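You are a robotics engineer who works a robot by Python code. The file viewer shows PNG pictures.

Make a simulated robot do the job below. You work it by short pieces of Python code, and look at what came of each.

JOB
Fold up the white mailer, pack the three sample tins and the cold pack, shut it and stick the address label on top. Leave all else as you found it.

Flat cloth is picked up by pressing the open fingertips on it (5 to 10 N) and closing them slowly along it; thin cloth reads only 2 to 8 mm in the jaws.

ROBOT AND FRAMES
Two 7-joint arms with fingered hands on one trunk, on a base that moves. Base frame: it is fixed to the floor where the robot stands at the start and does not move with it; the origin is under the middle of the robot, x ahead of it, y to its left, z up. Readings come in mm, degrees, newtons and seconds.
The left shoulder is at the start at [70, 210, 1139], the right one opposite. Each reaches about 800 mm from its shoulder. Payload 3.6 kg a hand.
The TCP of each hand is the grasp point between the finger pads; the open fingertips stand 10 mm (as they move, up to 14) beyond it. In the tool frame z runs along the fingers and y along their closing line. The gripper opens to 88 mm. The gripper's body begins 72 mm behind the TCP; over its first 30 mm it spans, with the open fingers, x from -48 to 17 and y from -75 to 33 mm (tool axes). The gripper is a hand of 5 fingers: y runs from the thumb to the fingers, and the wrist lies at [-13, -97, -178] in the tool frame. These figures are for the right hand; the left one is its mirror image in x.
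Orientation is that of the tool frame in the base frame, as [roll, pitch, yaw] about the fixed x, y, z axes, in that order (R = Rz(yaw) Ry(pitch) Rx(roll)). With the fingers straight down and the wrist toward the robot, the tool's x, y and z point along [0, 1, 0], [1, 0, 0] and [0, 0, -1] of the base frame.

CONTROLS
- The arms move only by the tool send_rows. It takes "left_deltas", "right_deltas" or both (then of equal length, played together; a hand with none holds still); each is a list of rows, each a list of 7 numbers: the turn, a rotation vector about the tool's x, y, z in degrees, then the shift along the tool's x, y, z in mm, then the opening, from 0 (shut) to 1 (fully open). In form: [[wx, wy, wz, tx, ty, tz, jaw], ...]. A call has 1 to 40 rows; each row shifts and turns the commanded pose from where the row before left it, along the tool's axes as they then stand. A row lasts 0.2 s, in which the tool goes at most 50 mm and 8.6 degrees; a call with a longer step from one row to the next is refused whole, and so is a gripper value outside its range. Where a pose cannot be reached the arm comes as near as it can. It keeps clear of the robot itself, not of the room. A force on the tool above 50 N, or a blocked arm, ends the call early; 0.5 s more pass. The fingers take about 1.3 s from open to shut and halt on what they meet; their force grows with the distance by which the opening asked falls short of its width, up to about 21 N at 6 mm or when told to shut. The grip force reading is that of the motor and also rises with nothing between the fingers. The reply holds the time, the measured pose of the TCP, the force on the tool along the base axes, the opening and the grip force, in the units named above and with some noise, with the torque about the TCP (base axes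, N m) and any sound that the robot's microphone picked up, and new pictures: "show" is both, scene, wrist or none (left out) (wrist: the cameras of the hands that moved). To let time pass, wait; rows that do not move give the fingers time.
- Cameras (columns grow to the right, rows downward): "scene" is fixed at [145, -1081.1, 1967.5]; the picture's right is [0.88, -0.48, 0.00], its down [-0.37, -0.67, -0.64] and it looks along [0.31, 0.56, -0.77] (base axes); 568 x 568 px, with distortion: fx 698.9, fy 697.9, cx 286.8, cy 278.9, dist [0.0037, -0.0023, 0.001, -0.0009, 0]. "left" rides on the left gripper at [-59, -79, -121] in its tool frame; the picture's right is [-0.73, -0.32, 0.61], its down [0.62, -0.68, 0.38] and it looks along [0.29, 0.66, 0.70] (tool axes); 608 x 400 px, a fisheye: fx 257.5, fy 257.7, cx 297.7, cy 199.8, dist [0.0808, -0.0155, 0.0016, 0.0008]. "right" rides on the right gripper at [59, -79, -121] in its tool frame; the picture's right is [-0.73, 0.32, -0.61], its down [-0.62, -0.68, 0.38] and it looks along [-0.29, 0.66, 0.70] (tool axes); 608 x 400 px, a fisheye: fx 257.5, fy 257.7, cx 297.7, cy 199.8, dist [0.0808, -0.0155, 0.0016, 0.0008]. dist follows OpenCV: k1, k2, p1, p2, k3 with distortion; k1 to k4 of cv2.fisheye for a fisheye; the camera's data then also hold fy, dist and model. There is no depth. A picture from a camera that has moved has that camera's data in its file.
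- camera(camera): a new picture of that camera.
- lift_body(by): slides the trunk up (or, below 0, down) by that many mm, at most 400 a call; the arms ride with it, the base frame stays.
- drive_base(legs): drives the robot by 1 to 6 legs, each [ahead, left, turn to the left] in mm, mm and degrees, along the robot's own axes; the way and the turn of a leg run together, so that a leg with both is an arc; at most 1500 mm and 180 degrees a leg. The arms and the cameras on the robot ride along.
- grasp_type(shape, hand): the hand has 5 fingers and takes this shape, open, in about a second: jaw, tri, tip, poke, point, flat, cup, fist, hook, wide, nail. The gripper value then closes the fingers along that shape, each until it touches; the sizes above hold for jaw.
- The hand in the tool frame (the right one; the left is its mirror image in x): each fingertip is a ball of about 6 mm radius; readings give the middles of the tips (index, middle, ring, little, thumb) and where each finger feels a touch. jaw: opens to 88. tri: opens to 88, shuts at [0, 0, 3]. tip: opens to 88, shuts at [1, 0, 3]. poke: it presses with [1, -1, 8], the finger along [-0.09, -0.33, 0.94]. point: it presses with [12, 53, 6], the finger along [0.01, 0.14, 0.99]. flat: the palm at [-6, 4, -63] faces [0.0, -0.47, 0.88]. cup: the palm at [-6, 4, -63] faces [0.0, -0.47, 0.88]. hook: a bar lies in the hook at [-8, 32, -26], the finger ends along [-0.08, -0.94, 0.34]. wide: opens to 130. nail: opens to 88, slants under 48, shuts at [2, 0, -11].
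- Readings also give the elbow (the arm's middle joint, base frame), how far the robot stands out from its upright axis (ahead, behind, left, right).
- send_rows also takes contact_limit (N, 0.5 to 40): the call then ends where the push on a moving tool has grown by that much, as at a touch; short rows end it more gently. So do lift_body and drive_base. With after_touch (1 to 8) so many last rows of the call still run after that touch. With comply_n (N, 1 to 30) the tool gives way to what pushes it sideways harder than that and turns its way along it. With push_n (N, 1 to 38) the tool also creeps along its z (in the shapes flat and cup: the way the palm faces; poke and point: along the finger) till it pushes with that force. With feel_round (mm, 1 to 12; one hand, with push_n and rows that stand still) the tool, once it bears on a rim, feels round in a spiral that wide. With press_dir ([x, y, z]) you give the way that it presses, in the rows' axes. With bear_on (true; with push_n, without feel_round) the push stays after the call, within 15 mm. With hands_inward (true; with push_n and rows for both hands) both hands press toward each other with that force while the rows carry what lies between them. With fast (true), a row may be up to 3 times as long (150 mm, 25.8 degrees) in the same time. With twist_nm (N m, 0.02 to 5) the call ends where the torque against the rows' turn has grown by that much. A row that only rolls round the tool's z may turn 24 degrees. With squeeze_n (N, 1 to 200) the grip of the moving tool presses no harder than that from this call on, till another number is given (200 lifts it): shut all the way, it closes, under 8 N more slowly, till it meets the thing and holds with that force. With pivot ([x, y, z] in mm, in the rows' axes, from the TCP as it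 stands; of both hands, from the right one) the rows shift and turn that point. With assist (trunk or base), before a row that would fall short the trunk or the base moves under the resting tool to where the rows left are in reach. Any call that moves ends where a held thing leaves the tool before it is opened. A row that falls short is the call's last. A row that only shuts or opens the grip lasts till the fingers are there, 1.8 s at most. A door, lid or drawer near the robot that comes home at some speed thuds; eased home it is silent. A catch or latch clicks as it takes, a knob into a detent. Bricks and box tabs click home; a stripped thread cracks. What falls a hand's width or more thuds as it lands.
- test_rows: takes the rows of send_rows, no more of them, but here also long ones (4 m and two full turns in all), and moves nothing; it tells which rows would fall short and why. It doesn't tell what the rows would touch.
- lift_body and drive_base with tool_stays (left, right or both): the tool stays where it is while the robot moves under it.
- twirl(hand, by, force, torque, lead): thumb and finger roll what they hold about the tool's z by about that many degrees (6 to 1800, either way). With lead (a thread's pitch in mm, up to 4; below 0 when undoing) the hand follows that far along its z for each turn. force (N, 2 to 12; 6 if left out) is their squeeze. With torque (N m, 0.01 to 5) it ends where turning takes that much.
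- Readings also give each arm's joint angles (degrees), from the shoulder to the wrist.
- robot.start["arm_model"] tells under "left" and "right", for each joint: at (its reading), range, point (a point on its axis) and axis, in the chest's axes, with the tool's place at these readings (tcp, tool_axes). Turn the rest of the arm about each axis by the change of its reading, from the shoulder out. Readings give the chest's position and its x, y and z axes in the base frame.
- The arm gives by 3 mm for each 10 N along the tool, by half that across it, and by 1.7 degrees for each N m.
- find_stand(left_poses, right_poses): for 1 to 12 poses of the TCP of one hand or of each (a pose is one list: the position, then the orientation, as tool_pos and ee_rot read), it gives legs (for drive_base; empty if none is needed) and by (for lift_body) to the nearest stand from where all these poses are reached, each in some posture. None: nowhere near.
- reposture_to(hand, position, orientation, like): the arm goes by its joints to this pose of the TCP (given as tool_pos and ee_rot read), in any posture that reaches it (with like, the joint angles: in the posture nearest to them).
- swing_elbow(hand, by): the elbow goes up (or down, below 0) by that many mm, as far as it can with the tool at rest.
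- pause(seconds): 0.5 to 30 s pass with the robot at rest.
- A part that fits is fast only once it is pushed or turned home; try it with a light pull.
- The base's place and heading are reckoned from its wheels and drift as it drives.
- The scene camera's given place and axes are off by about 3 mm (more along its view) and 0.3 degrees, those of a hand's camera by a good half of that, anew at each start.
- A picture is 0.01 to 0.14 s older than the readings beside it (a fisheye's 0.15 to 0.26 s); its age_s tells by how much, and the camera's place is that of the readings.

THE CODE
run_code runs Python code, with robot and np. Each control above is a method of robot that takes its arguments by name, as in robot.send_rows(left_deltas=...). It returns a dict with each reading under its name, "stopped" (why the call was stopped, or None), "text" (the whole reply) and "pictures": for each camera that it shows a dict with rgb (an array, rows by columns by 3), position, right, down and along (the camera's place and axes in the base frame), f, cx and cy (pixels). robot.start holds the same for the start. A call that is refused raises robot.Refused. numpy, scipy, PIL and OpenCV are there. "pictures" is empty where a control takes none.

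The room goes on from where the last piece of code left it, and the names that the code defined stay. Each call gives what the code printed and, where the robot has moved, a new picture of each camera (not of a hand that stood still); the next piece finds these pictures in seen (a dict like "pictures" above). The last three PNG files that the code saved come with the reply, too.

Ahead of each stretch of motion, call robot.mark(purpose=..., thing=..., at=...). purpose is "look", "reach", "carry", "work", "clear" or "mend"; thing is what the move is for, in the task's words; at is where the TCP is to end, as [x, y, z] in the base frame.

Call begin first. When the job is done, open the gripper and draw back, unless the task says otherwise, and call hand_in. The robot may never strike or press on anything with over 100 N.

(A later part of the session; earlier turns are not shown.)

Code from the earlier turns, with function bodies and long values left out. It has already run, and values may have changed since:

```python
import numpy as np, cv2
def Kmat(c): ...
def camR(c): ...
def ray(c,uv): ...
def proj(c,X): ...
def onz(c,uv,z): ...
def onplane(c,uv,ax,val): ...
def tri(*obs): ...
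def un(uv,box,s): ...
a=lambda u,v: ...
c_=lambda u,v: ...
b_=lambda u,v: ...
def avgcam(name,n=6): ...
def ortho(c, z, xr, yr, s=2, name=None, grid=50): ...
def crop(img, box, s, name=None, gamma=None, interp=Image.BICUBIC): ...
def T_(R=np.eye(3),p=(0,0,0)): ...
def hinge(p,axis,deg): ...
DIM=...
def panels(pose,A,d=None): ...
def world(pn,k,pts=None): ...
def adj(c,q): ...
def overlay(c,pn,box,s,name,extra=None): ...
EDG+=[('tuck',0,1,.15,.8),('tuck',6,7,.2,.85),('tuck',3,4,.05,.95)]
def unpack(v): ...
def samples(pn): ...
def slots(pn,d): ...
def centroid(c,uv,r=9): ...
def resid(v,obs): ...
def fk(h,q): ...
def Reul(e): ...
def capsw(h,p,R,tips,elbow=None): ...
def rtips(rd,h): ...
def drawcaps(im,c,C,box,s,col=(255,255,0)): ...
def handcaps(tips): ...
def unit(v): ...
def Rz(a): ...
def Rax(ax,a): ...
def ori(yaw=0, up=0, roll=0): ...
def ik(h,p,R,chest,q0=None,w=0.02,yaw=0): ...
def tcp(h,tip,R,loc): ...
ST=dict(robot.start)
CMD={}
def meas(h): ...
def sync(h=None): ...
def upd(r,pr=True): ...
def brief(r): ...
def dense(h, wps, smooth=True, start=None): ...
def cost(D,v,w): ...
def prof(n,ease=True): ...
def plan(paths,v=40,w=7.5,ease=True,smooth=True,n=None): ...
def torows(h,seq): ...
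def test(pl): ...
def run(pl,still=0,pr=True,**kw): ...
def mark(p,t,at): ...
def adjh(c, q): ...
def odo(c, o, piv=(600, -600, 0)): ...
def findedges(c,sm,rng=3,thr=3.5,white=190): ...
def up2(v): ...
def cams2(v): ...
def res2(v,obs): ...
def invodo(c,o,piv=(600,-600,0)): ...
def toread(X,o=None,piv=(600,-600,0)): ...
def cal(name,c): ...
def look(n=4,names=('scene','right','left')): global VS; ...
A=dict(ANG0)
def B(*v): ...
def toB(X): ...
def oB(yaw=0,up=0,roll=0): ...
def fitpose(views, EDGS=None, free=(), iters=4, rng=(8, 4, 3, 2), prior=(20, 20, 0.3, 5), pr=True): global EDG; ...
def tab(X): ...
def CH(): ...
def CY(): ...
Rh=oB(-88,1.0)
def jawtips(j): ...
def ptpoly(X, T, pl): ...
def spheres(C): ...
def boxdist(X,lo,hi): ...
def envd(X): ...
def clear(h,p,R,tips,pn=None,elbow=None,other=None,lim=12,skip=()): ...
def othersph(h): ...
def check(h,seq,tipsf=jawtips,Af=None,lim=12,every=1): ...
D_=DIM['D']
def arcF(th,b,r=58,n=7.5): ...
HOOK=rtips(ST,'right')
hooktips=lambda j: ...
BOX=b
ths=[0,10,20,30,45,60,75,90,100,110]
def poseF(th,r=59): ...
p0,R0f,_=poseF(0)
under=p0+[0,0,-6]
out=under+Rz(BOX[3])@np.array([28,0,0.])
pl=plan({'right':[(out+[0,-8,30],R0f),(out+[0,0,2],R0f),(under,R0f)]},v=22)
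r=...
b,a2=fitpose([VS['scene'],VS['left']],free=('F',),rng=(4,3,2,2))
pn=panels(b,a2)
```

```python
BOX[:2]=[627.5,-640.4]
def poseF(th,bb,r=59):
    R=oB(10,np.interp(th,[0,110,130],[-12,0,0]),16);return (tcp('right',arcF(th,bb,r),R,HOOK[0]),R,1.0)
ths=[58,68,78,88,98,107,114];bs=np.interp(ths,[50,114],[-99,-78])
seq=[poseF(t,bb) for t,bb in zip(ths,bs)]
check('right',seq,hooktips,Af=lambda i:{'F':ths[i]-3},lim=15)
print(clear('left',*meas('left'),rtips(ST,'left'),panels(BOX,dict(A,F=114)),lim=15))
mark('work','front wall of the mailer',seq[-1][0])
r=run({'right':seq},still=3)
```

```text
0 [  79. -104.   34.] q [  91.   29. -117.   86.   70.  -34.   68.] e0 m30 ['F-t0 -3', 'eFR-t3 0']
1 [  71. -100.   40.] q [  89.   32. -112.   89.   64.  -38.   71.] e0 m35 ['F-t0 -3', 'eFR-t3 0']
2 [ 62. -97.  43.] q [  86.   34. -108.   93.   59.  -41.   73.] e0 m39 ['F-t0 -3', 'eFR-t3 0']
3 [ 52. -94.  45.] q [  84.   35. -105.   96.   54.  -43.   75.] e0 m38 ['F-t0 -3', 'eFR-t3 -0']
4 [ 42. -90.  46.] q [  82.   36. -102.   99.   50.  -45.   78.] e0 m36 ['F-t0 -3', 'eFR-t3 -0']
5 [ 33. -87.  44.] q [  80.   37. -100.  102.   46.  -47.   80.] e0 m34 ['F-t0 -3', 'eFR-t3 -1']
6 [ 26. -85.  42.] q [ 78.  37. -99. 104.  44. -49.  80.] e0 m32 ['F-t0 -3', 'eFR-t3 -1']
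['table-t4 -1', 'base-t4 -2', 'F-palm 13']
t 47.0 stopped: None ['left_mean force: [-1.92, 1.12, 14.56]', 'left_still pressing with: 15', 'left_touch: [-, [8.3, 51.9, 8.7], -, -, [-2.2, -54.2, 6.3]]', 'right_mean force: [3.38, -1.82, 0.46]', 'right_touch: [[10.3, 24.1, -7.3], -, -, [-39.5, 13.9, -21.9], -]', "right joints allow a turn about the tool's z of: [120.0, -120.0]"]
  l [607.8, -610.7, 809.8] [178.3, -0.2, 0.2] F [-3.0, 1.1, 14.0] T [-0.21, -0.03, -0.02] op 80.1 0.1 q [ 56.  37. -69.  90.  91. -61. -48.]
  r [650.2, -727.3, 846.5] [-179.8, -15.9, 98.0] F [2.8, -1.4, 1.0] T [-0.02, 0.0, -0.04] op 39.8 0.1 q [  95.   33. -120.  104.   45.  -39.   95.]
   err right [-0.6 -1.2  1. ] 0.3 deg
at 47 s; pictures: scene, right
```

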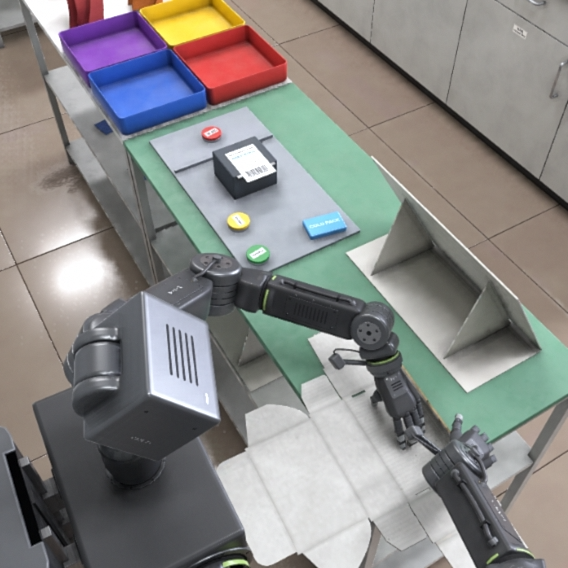

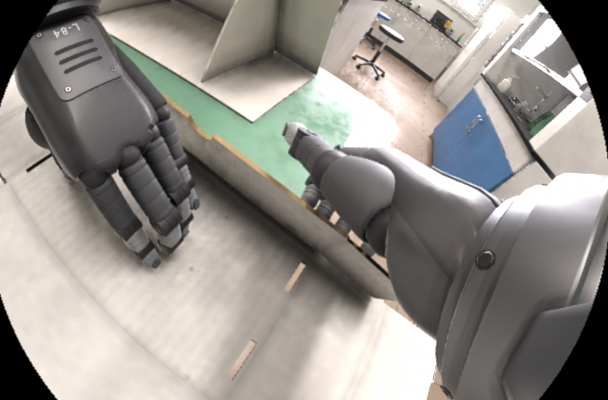

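```python
c1=cal('right',avgcam('right',2))
def angle_from(c,uv,panel,loc,key,lo=-60,hi=190):
    ts=np.arange(lo,hi,0.5);e=[np.linalg.norm(proj(c,world(panels(BOX,dict(A,**{key:t})),panel,[loc]))[0]-uv) for t in ts];i=int(np.argmin(e));return ts[i],round(e[i],1)
overlay(c1,panels(BOX,dict(A,F=110)),(100,60,420,340),4,'a.png')
mark('clear','front wall of the mailer',poseF(72,-78)[0])
for t in (104,94,84,72):
    r=run({'right':[poseF(t,-78)]},still=2 ,pr=False);print(t,r.get('right_mean force'),r.get('right_touch'))
    if not r.get('right_touch'): break
c2=cal('right',avgcam('right',2))
overlay(c2,panels(BOX,dict(A,F=90)),(100,60,420,340),4,'b.png')
```

```text
104 [2.21, -0.26, 1.43] [[9.4, 24.1, -8.9], None, None, [-38.2, 14.0, -24.2], None]
94 [1.86, 0.06, 0.61] [[8.4, 22.8, -12.2], None, None, [-38.6, 13.9, -25.0], None]
84 [1.4, 0.52, 0.22] [[6.6, 22.7, -14.1], None, None, [-38.0, 13.7, -24.5], None]
72 [1.05, 0.15, -0.32] [[8.4, 22.0, -14.8], None, None, None, None]
at 52 s; pictures: scene, right, a.png, b.png
```

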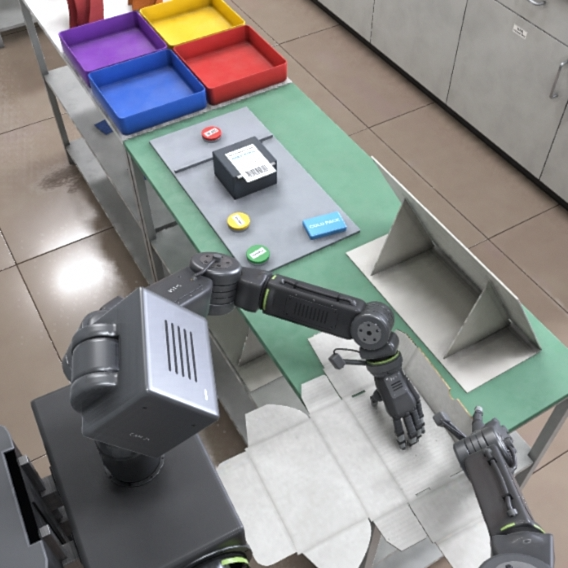

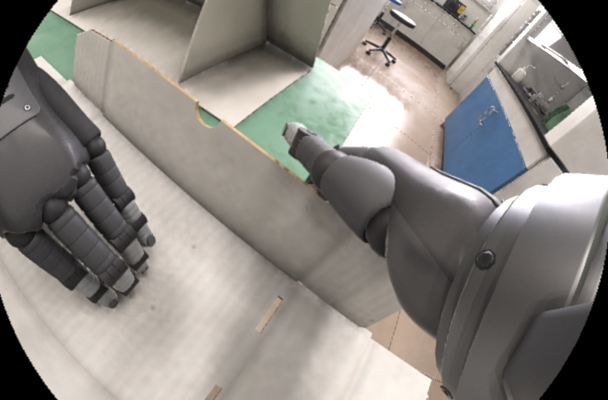

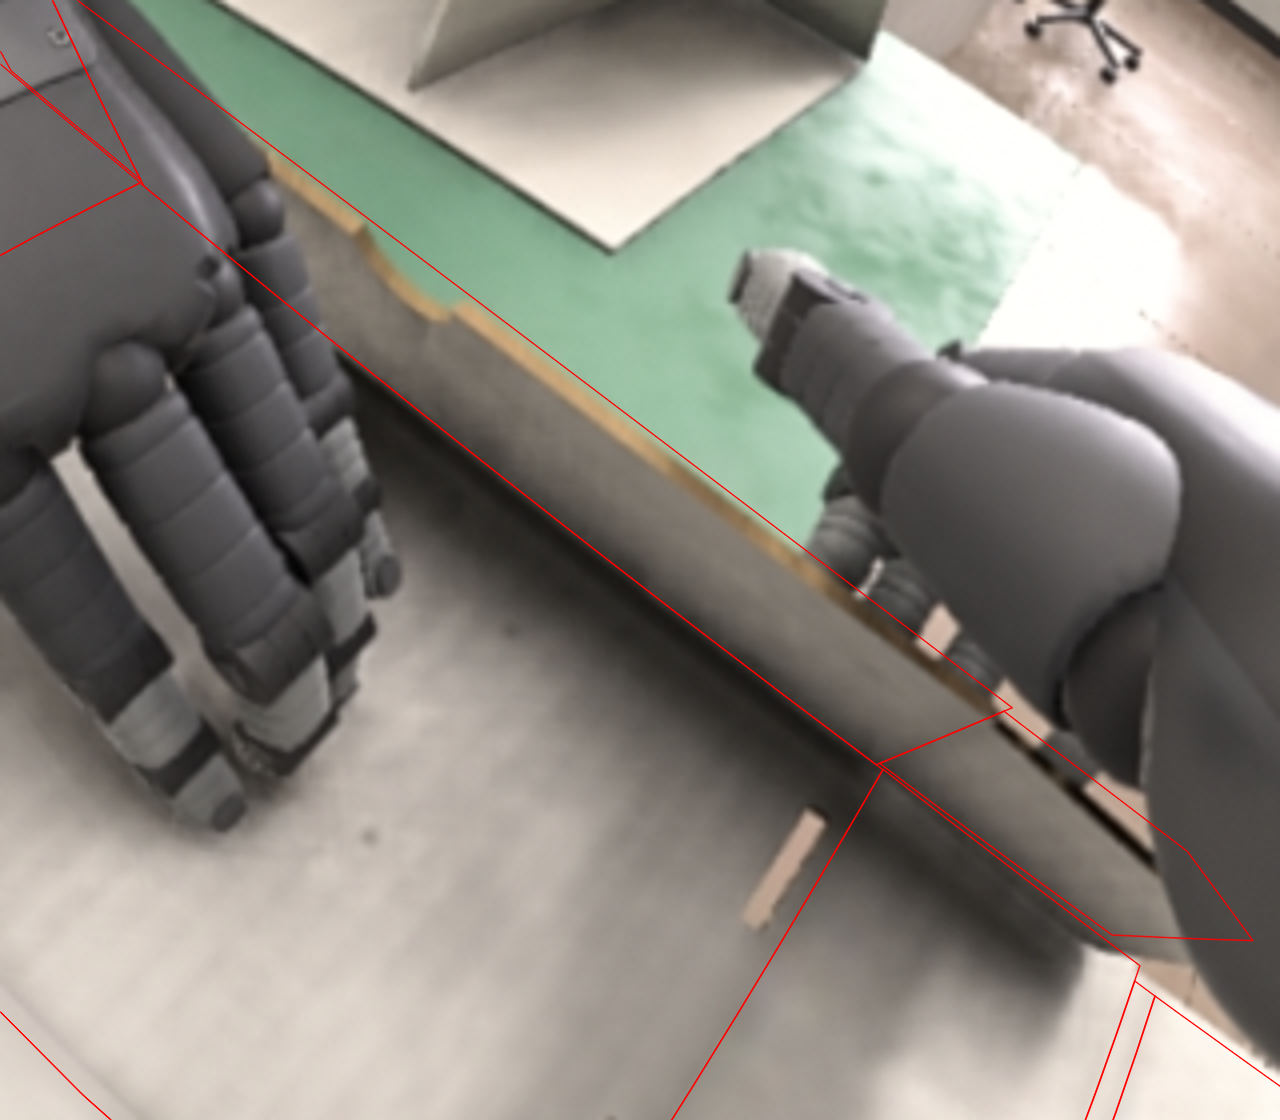

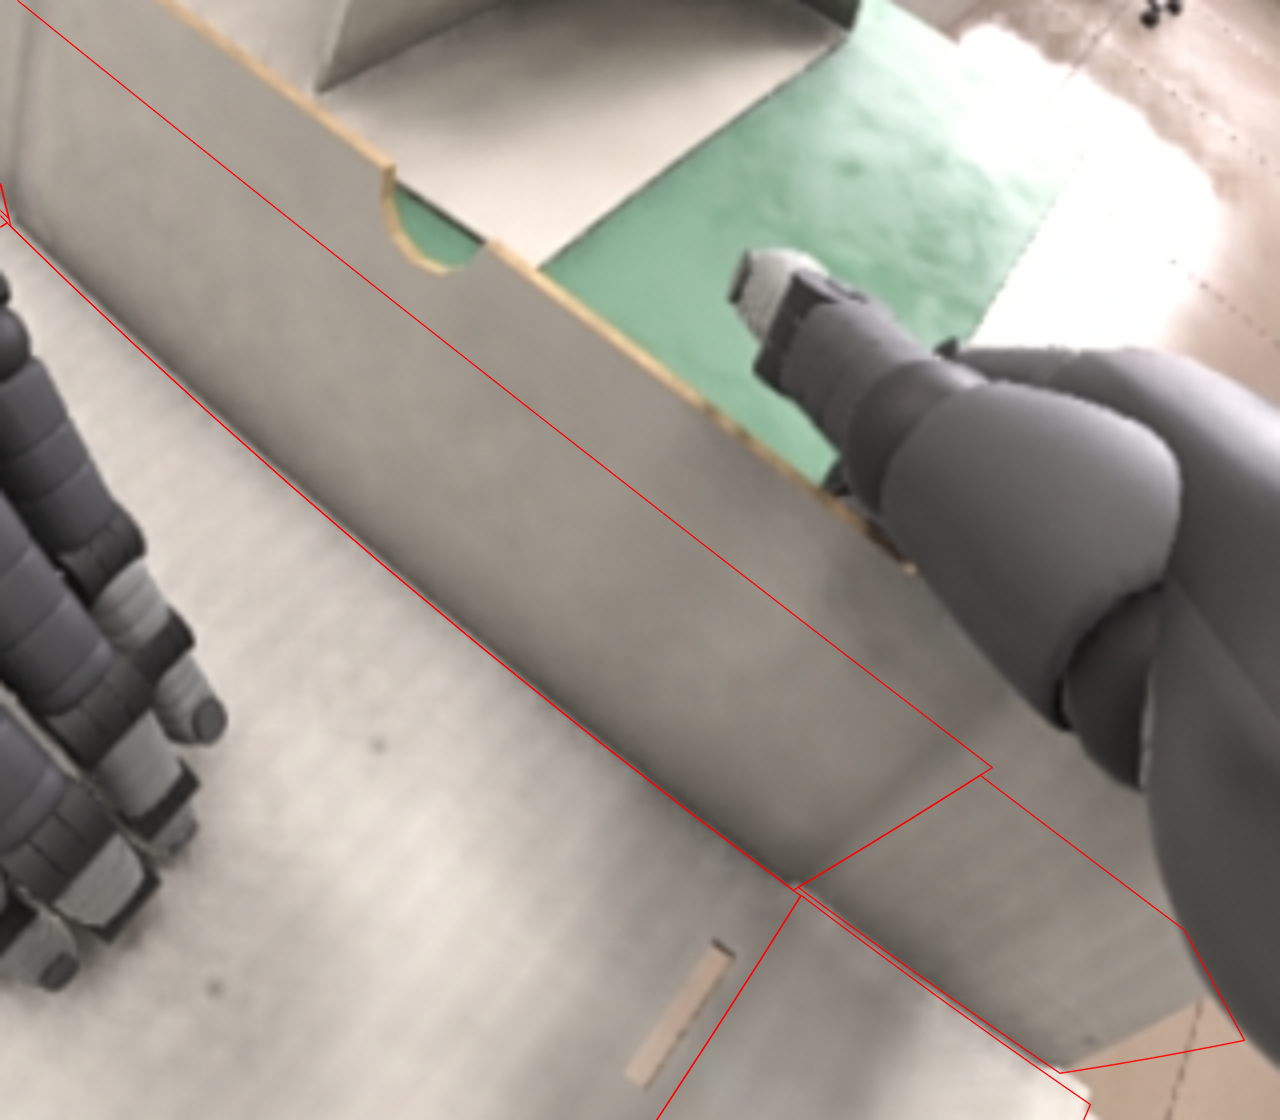

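```python
mark('work','front wall of the mailer',poseF(42,-78)[0])
r=run({'right':[poseF(t,-78) for t in (62,52,42)]},still=2);
c2=cal('right',avgcam('right',2))
overlay(c2,panels(BOX,dict(A,F=52)),(40,0,420,340),4,'b.png')
```

```text
t 53.5 stopped: None ['left_mean force: [-1.32, 0.6, 15.04]', 'left_still pressing with: 15', 'left_touch: [-, [8.1, 51.9, 9.5], -, -, [-3.5, -54.1, 6.2]]', 'right_mean force: [1.11, 0.08, -0.37]', "right joints allow a turn about the tool's z of: [80.0, -10.0]"]
  l [607.9, -610.5, 809.9] [178.3, -0.2, 0.1] F [-0.8, 0.3, 13.9] T [-0.13, -0.01, -0.06] op 79.7 0.1 q [ 56.  36. -69.  89.  91. -60. -49.]
  r [712.6, -729.5, 825.7] [-172.1, -15.7, 96.3] F [-0.5, 0.5, -0.6] T [-0.04, -0.02, 0.03] op 40.2 0.0 q [  94.   22. -124.   79.   79.  -29.   66.]
   err right [-2.5 -1.2 -0.4] 0.3 deg
at 54 s; pictures: scene, right, b.png
```

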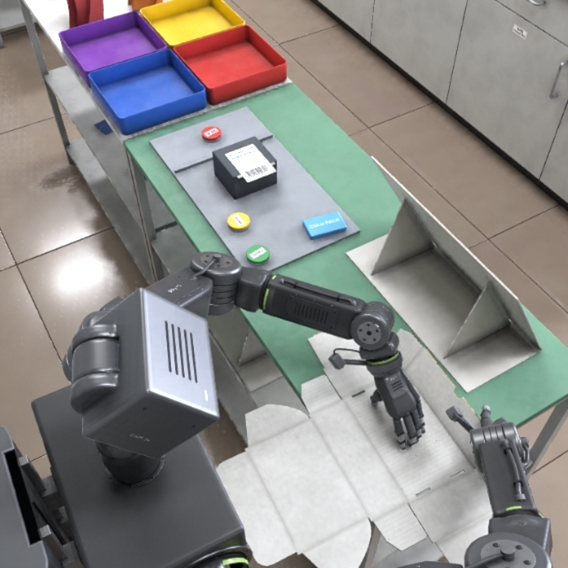

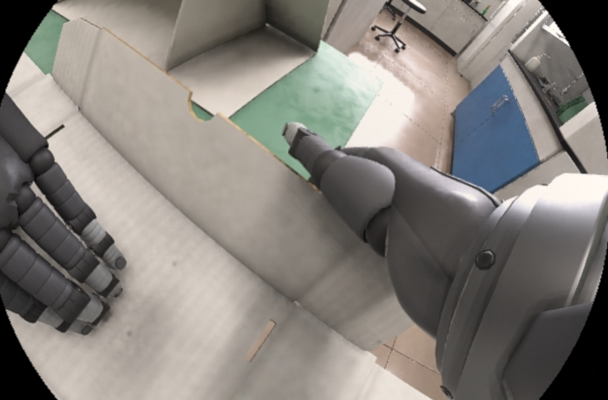

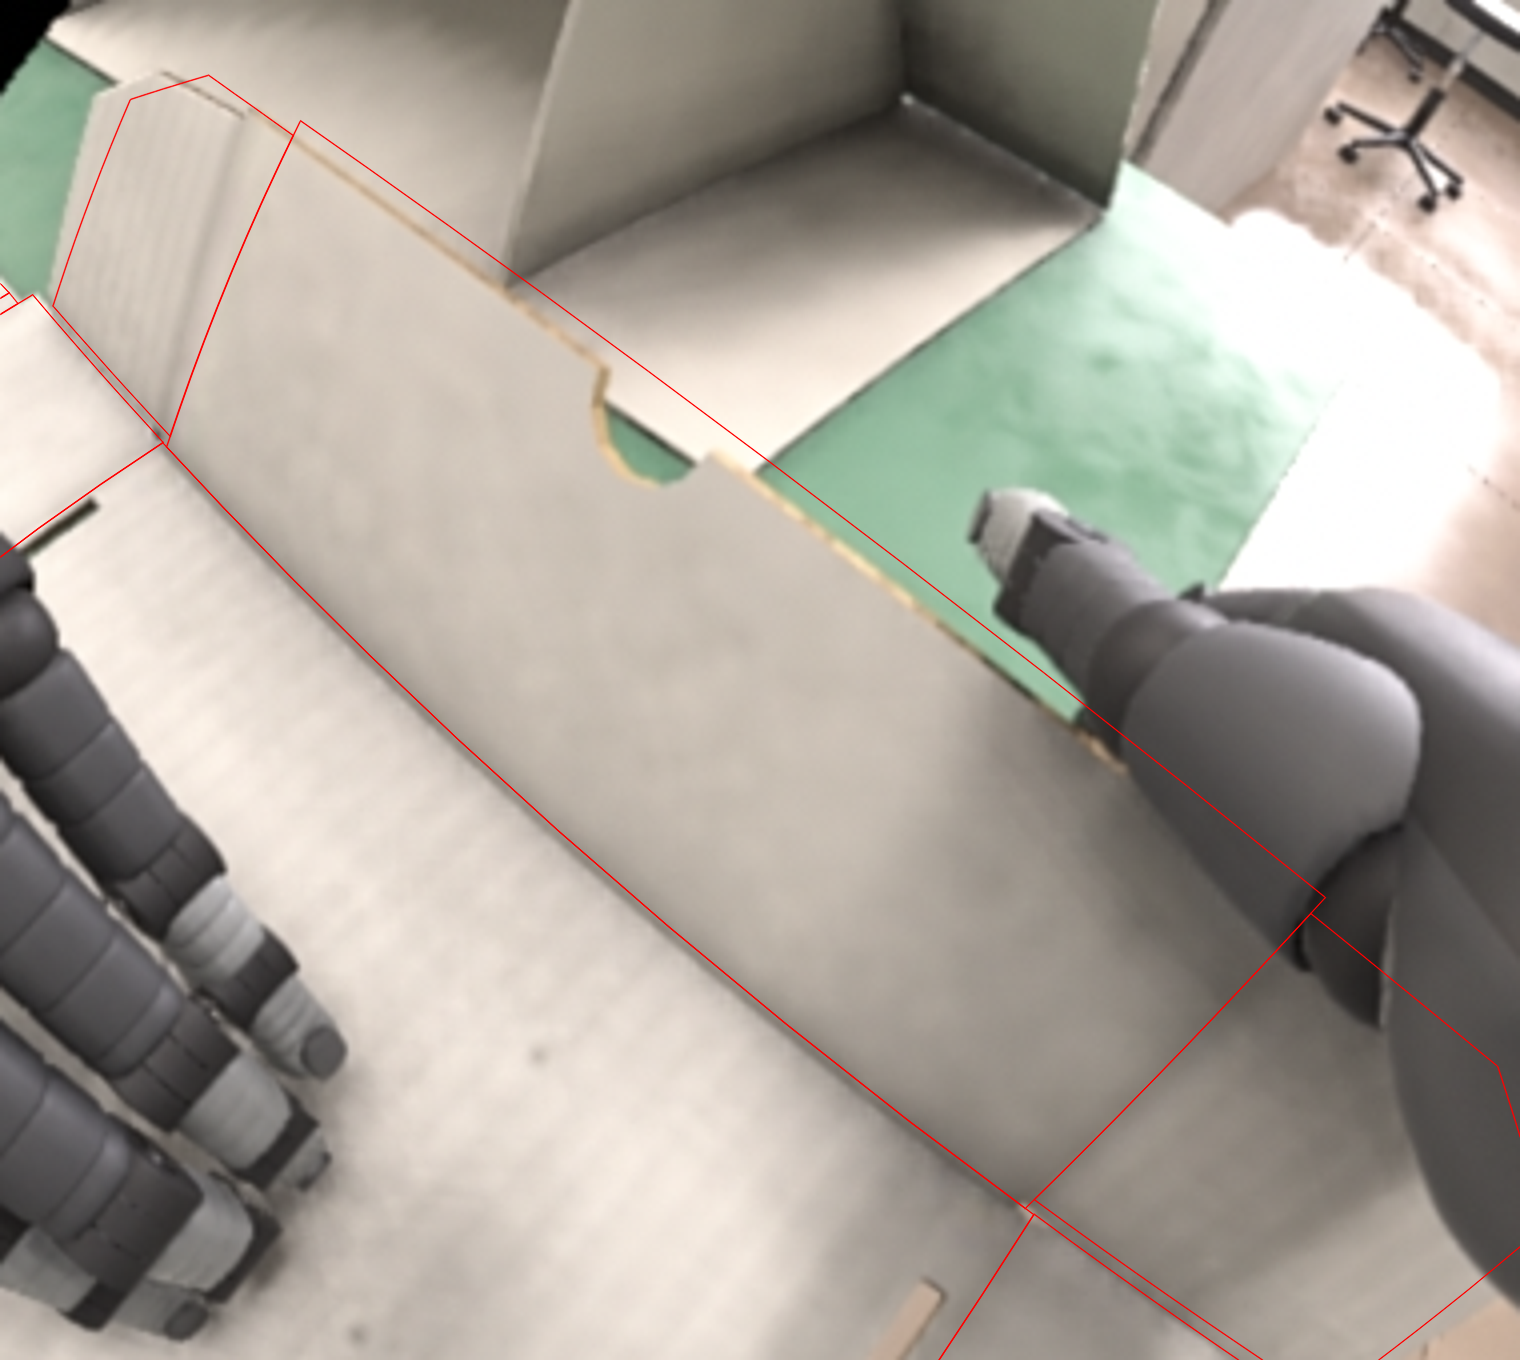

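```python
print('rest',angle_from(c2,un((250,110),(40,0),4),'F',(D_+DIM['Hf'],113),'F'),'max',angle_from(c1,un((462,306),(100,60),4),'F',(D_+DIM['Hf'],-10),'F'),angle_from(c2,un((713,452),(40,0),4),'F',(D_+DIM['Hf'],-10),'F'))
A['F']=64
RQ=oB(-35,0.8);PQ=B(0,223,9.5)
pl_,Rl=CMD['left'][0],Rh
pL=meas('left')[0];CMD['left']=(pL+[0,0,-4.5],Rh)
def poseF(th,bb,r=59):
    R=oB(14,np.interp(th,[0,110,150],[-12,0,14]),14);return (tcp('right',arcF(th,bb,r),R,HOOK[0]),R,1.0)
pl=plan({'left':[(pL+[0,4,14],Rh),(B(-5,190,26),oB(-45,0.8)),(PQ,RQ)],'right':[poseF(50,-70),poseF(52,0),poseF(54,75)]},v=35)
check('left',pl['left']);check('right',pl['right'],hooktips);test(pl)
ths=[64,80,100,120,135,148]
oQ=spheres(capsw('left',PQ,RQ,jawtips(1)))
for t in ths: print(t,clear('right',*poseF(t,75)[:2],HOOK,panels(BOX,dict(A,F=t)),None,oQ,15),clear('left',PQ,RQ,jawtips(1),panels(BOX,dict(A,F=t)),lim=15))
for t in (30,60,90,120,148): print(t,clear('left',PQ,RQ,jawtips(1),panels(BOX,dict(A,F=90,B=t)),ik('left',PQ,RQ,CH(),ST['left_joint angles'],yaw=CY())[3],lim=20))
```

```text
rest (np.float64(61.0), np.float64(0.7)) max (np.float64(111.5), np.float64(0.5)) (np.float64(61.5), np.float64(0.2))
0 [-21.  31.  14.] q [ 58.  37. -73.  90.  92. -59. -47.] e0 m22 ['table-t4 6', 'base-t4 5']
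1 [-21.  39.  22.] q [ 60.  40. -75.  93.  92. -57. -43.] e0 m24 []
2 [-19.  57.  23.] q [ 60.  44. -76.  96.  90. -53. -36.] e0 m28 []
3 [-17.  82.  25.] q [ 60.  48. -76.  99.  87. -50. -29.] e0 m31 []
4 [-14. 112.  25.] q [ 60.  53. -76. 100.  85. -48. -24.] e0 m33 []
5 [-11. 144.  26.] q [ 59.  57. -75. 102.  83. -46. -19.] e0 m35 []
6 [ -7. 173.  26.] q [ 58.  60. -75. 102.  80. -44. -13.] e0 m37 []
7 [ -4. 198.  25.] q [ 57.  63. -74. 102.  77. -42.  -7.] e0 m39 []
8 [ -1. 215.  15.] q [ 55.  64. -74. 102.  73. -40.  -1.] e0 m41 ['table-t4 7', 'oL-t1 7', 'sL-t1 6', 'iL-t4 6']
9 [  0. 223.  10.] q [ 54.  65. -74. 101.  71. -39.   1.] e0 m42 ['table-t4 2', 'oL-t0 2', 'sL-t0 2', 'iL-t4 1']
0 [ 88. -84.  26.] q [  90.   24. -118.   79.   76.  -33.   63.] e0 m29 ['F-palm 9', 'eFR-palm 9']
1 [ 86. -79.  29.] q [  88.   25. -113.   80.   74.  -37.   59.] e0 m34 ['F-t4 9']
2 [ 85. -59.  30.] q [  86.   23. -109.   78.   71.  -40.   60.] e0 m38 ['F-t4 10']
3 [ 85. -39.  30.] q [  84.   20. -106.   77.   69.  -42.   61.] e0 m39 ['F-t4 10']
4 [ 85. -18.  31.] q [  82.   17. -103.   75.   67.  -44.   61.] e0 m37 ['F-t4 10']
5 [84.  2. 31.] q [  81.   14. -101.   72.   66.  -46.   62.] e0 m35 ['F-t4 10']
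6 [84. 23. 31.] q [ 80.  11. -99.  70.  65. -47.  62.] e0 m34 ['rack-f1 7', 'F-t4 10']
7 [83. 43. 32.] q [ 79.   8. -98.  67.  64. -48.  62.] e0 m31 ['rack-f2 5', 'F-t4 10', 'other-cam 7']
8 [83. 58. 32.] q [ 78.   5. -97.  64.  63. -49.  62.] e0 m28 ['rack-f2 4', 'F-t4 10', 'other-cam -8']
9 [83. 65. 32.] q [ 77.   4. -96.  63.  63. -49.  61.] e0 m27 ['rack-f2 4', 'F-t4 10', 'other-cam -14']
test 10 rows: every row is in reach
left fingertips at the last pose, as now bent (base frame): [[671.0, -451.0, 810.0], [680.0, -440.0, 809.0], [689.0, -429.0, 812.0], [695.0, -417.0, 828.0], [596.0, -388.0, 809.0]]
right fingertips at the last pose, as now bent (base frame): [[739.0, -570.0, 846.0], [744.0, -582.0, 836.0], [743.0, -599.0, 838.0], [740.0, -618.0, 847.0], [749.0, -538.0, 873.0]]
64 ['rack-f2 14', 'F-t0 -0', 'eFL-t4 14'] ['table-t4 2', 'oL-t0 2', 'sL-t0 2', 'iL-t4 1']
80 ['F-t0 -0'] ['table-t4 2', 'oL-t0 2', 'sL-t0 2', 'iL-t4 1']
100 ['F-t0 0'] ['table-t4 2', 'oL-t0 2', 'sL-t0 2', 'iL-t4 1']
120 ['F-t0 -0'] ['table-t4 2', 'eFL-f0 11', 'oL-t0 2', 'sL-t0 2', 'iL-t4 1']
135 ['F-t1 -0'] ['table-t4 2', 'eFL-f0 7', 'oL-t0 2', 'sL-t0 2', 'iL-t4 1']
148 ['F-t1 -2'] ['table-t4 2', 'eFL-f0 6', 'oL-t0 2', 'sL-t0 2', 'iL-t4 1']
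30 ['table-t4 2', 'oL-t0 2', 'sL-t0 2', 'iL-t4 1']
60 ['table-t4 2', 'oL-t0 2', 'sL-t0 2', 'iL-t4 1']
90 ['table-t4 2', 'oL-t0 2', 'sL-t0 2', 'iL-t4 1']
120 ['table-t4 2', 'oL-t0 2', 'sL-t0 2', 'iL-t4 1']
148 ['table-t4 2', 'oL-t0 2', 'sL-t0 2', 'iL-t4 1']
at 56 s; pictures: scene
```

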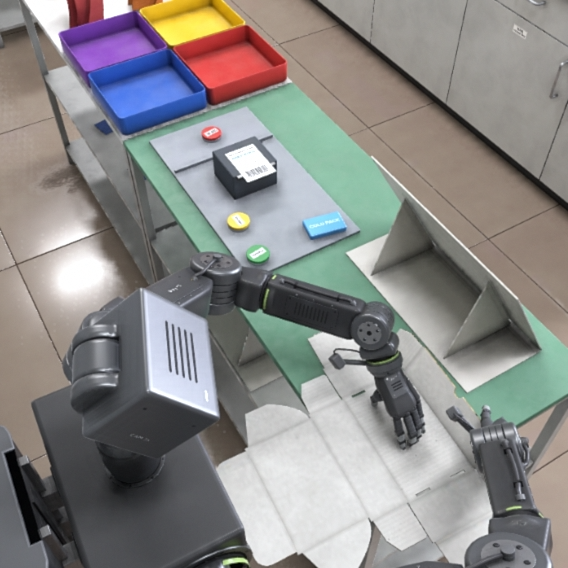

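```python
mark('reach','front wall of the mailer',poseF(54,75)[0])
r=run(pl)
p,R=CMD['left']
mark('work','front wall of the mailer',poseF(150,75)[0])
r=run({'left':[(p,R,1.0)]*5},push_n=19,bear_on=True);CMD['left']=(CMD['left'][0],RQ)
if not r['stopped']:
    r=run({'right':[poseF(t,75) for t in (62,76,92,106,119,131,142,150)]},still=3)
    c1=cal('right',avgcam('right',1));s1=cal('scene',avgcam('scene',1))
    overlay(c1,panels(BOX,dict(A,F=148)),(0,0,420,400),3,'a.png');overlay(s1,panels(BOX,dict(A,F=148)),(210,300,560,568),4,'b.png')
```

```text
t 58.2 stopped: None ['left_touch: [-, [9.8, 53.2, 9.4], -, -, -]', "left joints allow a turn about the tool's z of: [90.0, -60.0]", "right joints allow a turn about the tool's z of: [50.0, -60.0]"]
  l [635.5, -415.6, 812.3] [178.8, 0.2, 53.2] F [-0.7, -0.7, 2.0] T [-0.07, -0.1, -0.08] op 82.7 0.1 q [ 46.  64. -63. 101.  71. -43.  -2.]
  r [712.1, -577.8, 833.7] [-173.6, -13.7, 100.6] F [-0.3, 0.8, -0.1] T [0.0, 0.01, 0.0] op 40.2 0.0 q [  89.    0. -117.   63.   78.  -38.   68.]
   err left [ 1.3  1.9 -0.2] 0.5 deg
   err right [-0.4 -0.2 -1.3] 0.3 deg
t 59.9 stopped: None ['left_mean force: [-1.84, -0.54, 14.79]', 'left_still pressing with: 19', 'left_touch: [-, [7.7, 52.2, 9.5], -, -, [-2.0, -54.4, 5.2]]', 'right_mean force: [0.27, -0.05, -0.04]', "left joints allow a turn about the tool's z of: [90.0, -60.0]"]
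  l [636.3, -416.0, 809.6] [178.1, -0.1, 53.0] F [-3.7, 1.3, 19.5] T [-0.15, -0.31, -0.06] op 81.7 0.2 q [ 46.  63. -63. 101.  71. -42.  -2.]
  r [712.4, -578.4, 833.8] [-173.6, -13.7, 100.7] F [-0.6, -0.3, -0.1] T [0.02, 0.0, -0.03] op 40.2 0.1 q [  89.    0. -117.   62.   79.  -38.   67.]
t 62.9 stopped: None ['left_mean force: [-2.81, 0.96, 18.53]', 'left_still pressing with: 19', 'left_touch: [-, [7.6, 52.8, 9.3], -, -, [-1.3, -54.8, 5.9]]', 'right_mean force: [8.05, -0.75, 13.62]', 'right_touch: [[9.9, 23.4, -8.2], [-5.5, 28.5, -3.5], [-27.0, 23.5, -6.5], -, -]', "right joints allow a turn about the tool's z of: [120.0, -160.0]"]
  l [635.8, -416.3, 810.0] [178.2, -0.2, 52.7] F [-2.5, -0.5, 19.2] T [-0.15, -0.32, -0.36] op 80.0 0.0 q [ 46.  63. -63. 100.  71. -42.  -3.]
  r [631.1, -575.5, 823.5] [164.7, -13.5, 105.6] F [8.1, -0.3, 13.3] T [-0.06, -0.25, 0.02] op 39.8 0.1 q [  83.   10. -116.   97.   16.  -55.  115.]
   err right [ 1.1 -1.8  5.2] 0.9 deg
at 63 s; pictures: scene, right, left, a.png, b.png
```

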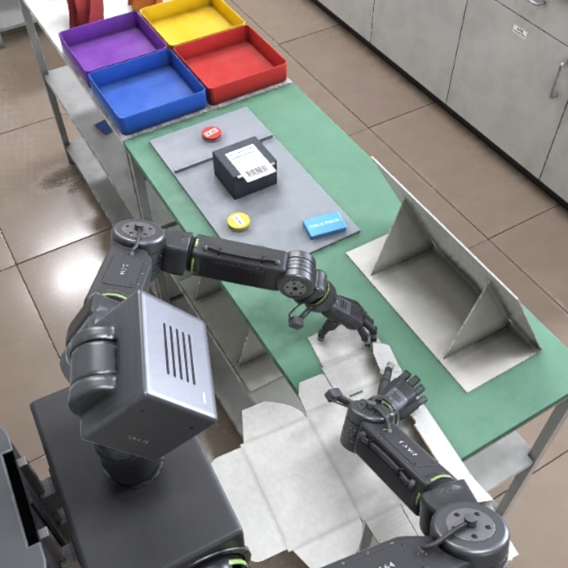

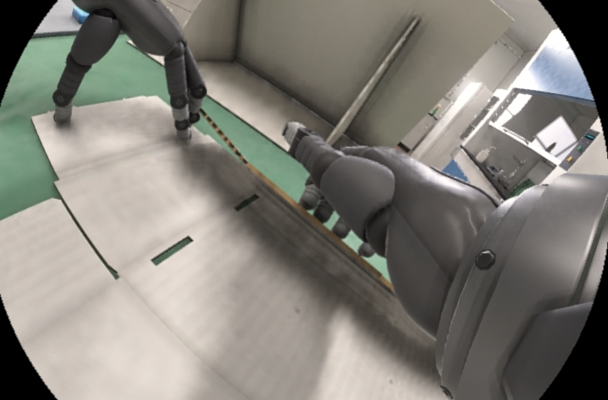

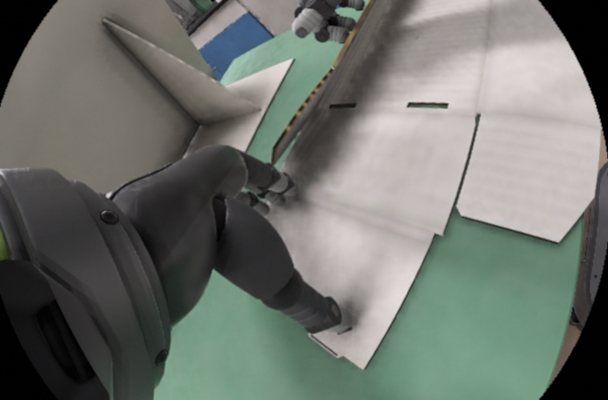

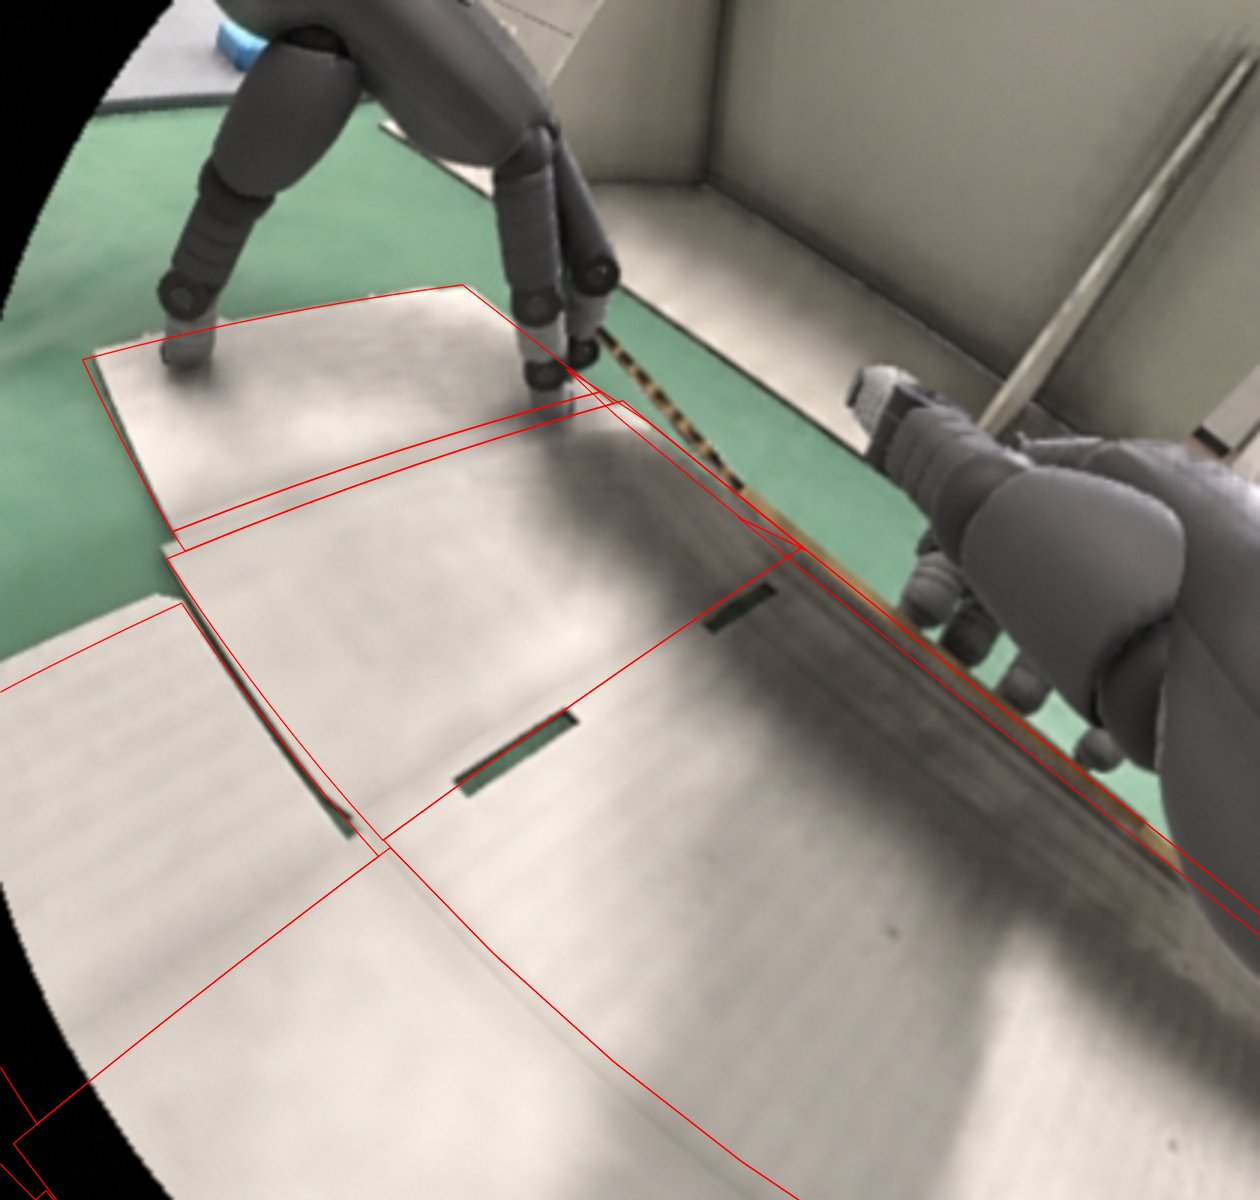

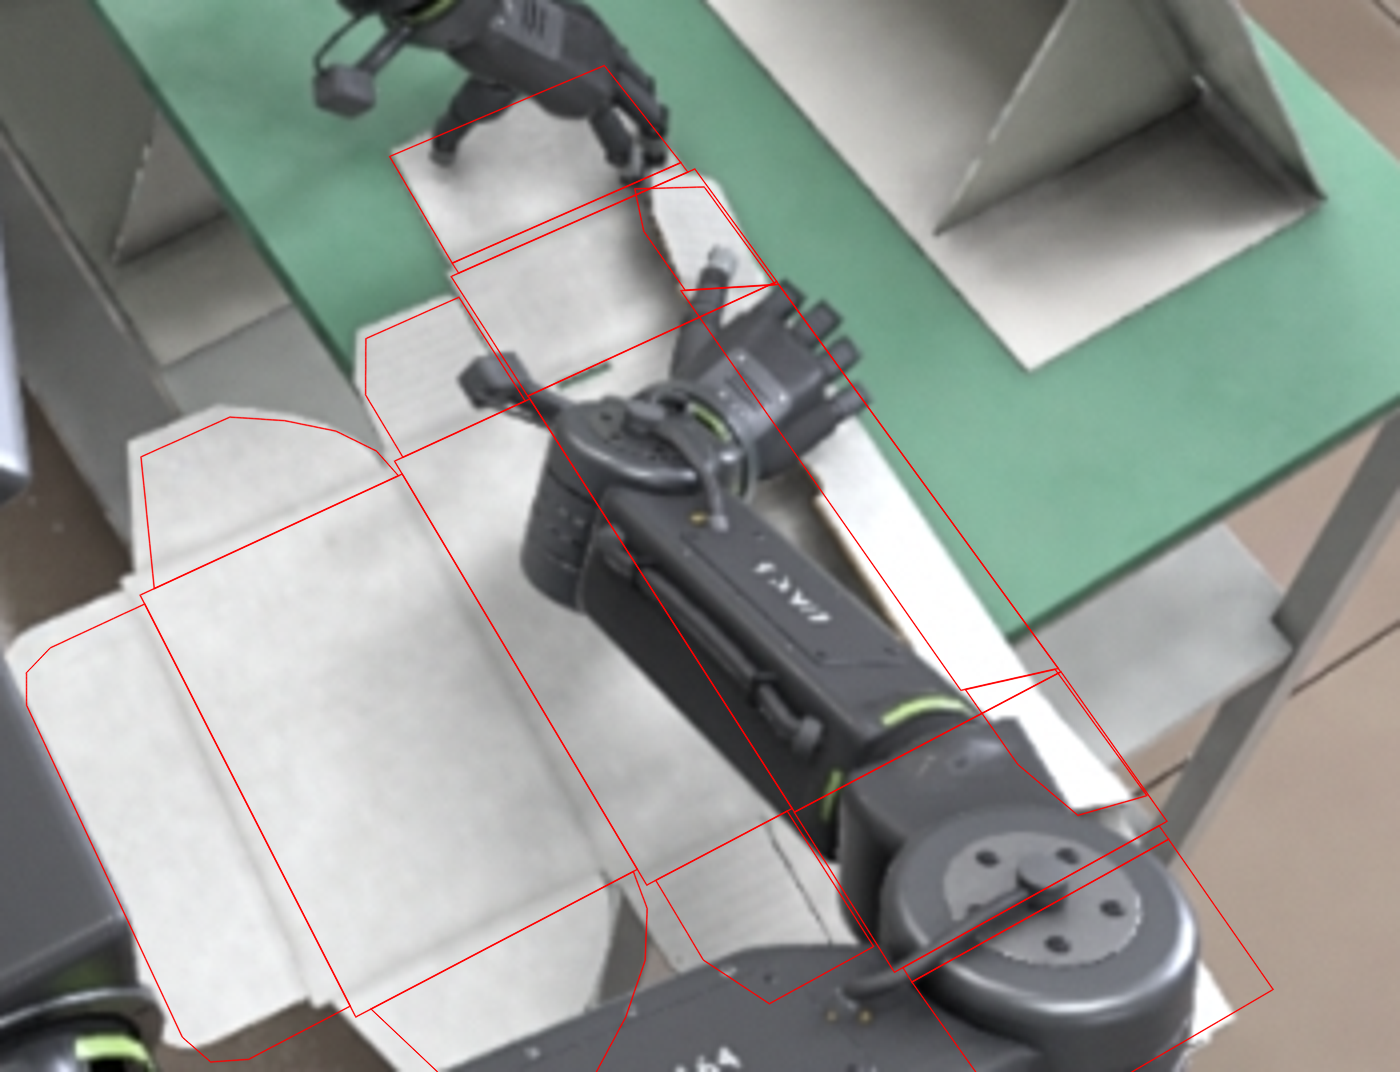

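```python
l1=cal('left',avgcam('left',1))
mark('clear','front wall of the mailer',poseF(66,70)[0])
r=run({'right':[poseF(t,70) for t in (140,126,110,95,80,68)]},still=1)
look(3)
A['F']=80;BOX[3]-=2.3;BOX[0]-=8
E2=[e for e in EDG if e[0] not in('F','eFL','eFR','iR')]
b,a2=fitpose([VS['scene'],VS['left'],VS['right']],EDGS=E2,rng=(6,4,3,2));BOX=b
overlay(c1,panels(BOX,dict(A,F=135)),(0,0,420,400),3,'a.png');overlay(VS['right'],panels(BOX,dict(A,F=80)),(0,0,420,400),3,'b.png');overlay(VS['left'],panels(BOX,dict(A,F=80)),(200,0,608,400),3,'c.png')
```

```text
t 67.5 stopped: None ['left_still pressing with: 19', 'left_touch: [-, [7.3, 53.4, 9.6], -, -, [-3.3, -53.5, 5.5]]', "right joints allow a turn about the tool's z of: [60.0, -20.0]"]
  l [635.9, -416.5, 810.0] [178.3, 0.0, 53.0] F [-3.3, -1.8, 18.7] T [-0.01, -0.17, -0.17] op 78.5 0.0 q [ 46.  64. -63. 101.  71. -42.  -2.]
  r [699.1, -582.4, 841.7] [-175.0, -13.9, 101.1] F [0.5, 0.6, -0.1] T [-0.01, 0.03, 0.02] op 40.0 0.1 q [  89.    4. -114.   70.   70.  -40.   73.]
   err right [-1.9 -0.2 -1.1] 0.3 deg
[ 623.2 -636.8  803.    -3.2] {} [49, 15, 7] 25.6
at 68 s; pictures: scene, right, a.png, b.png, c.png
```

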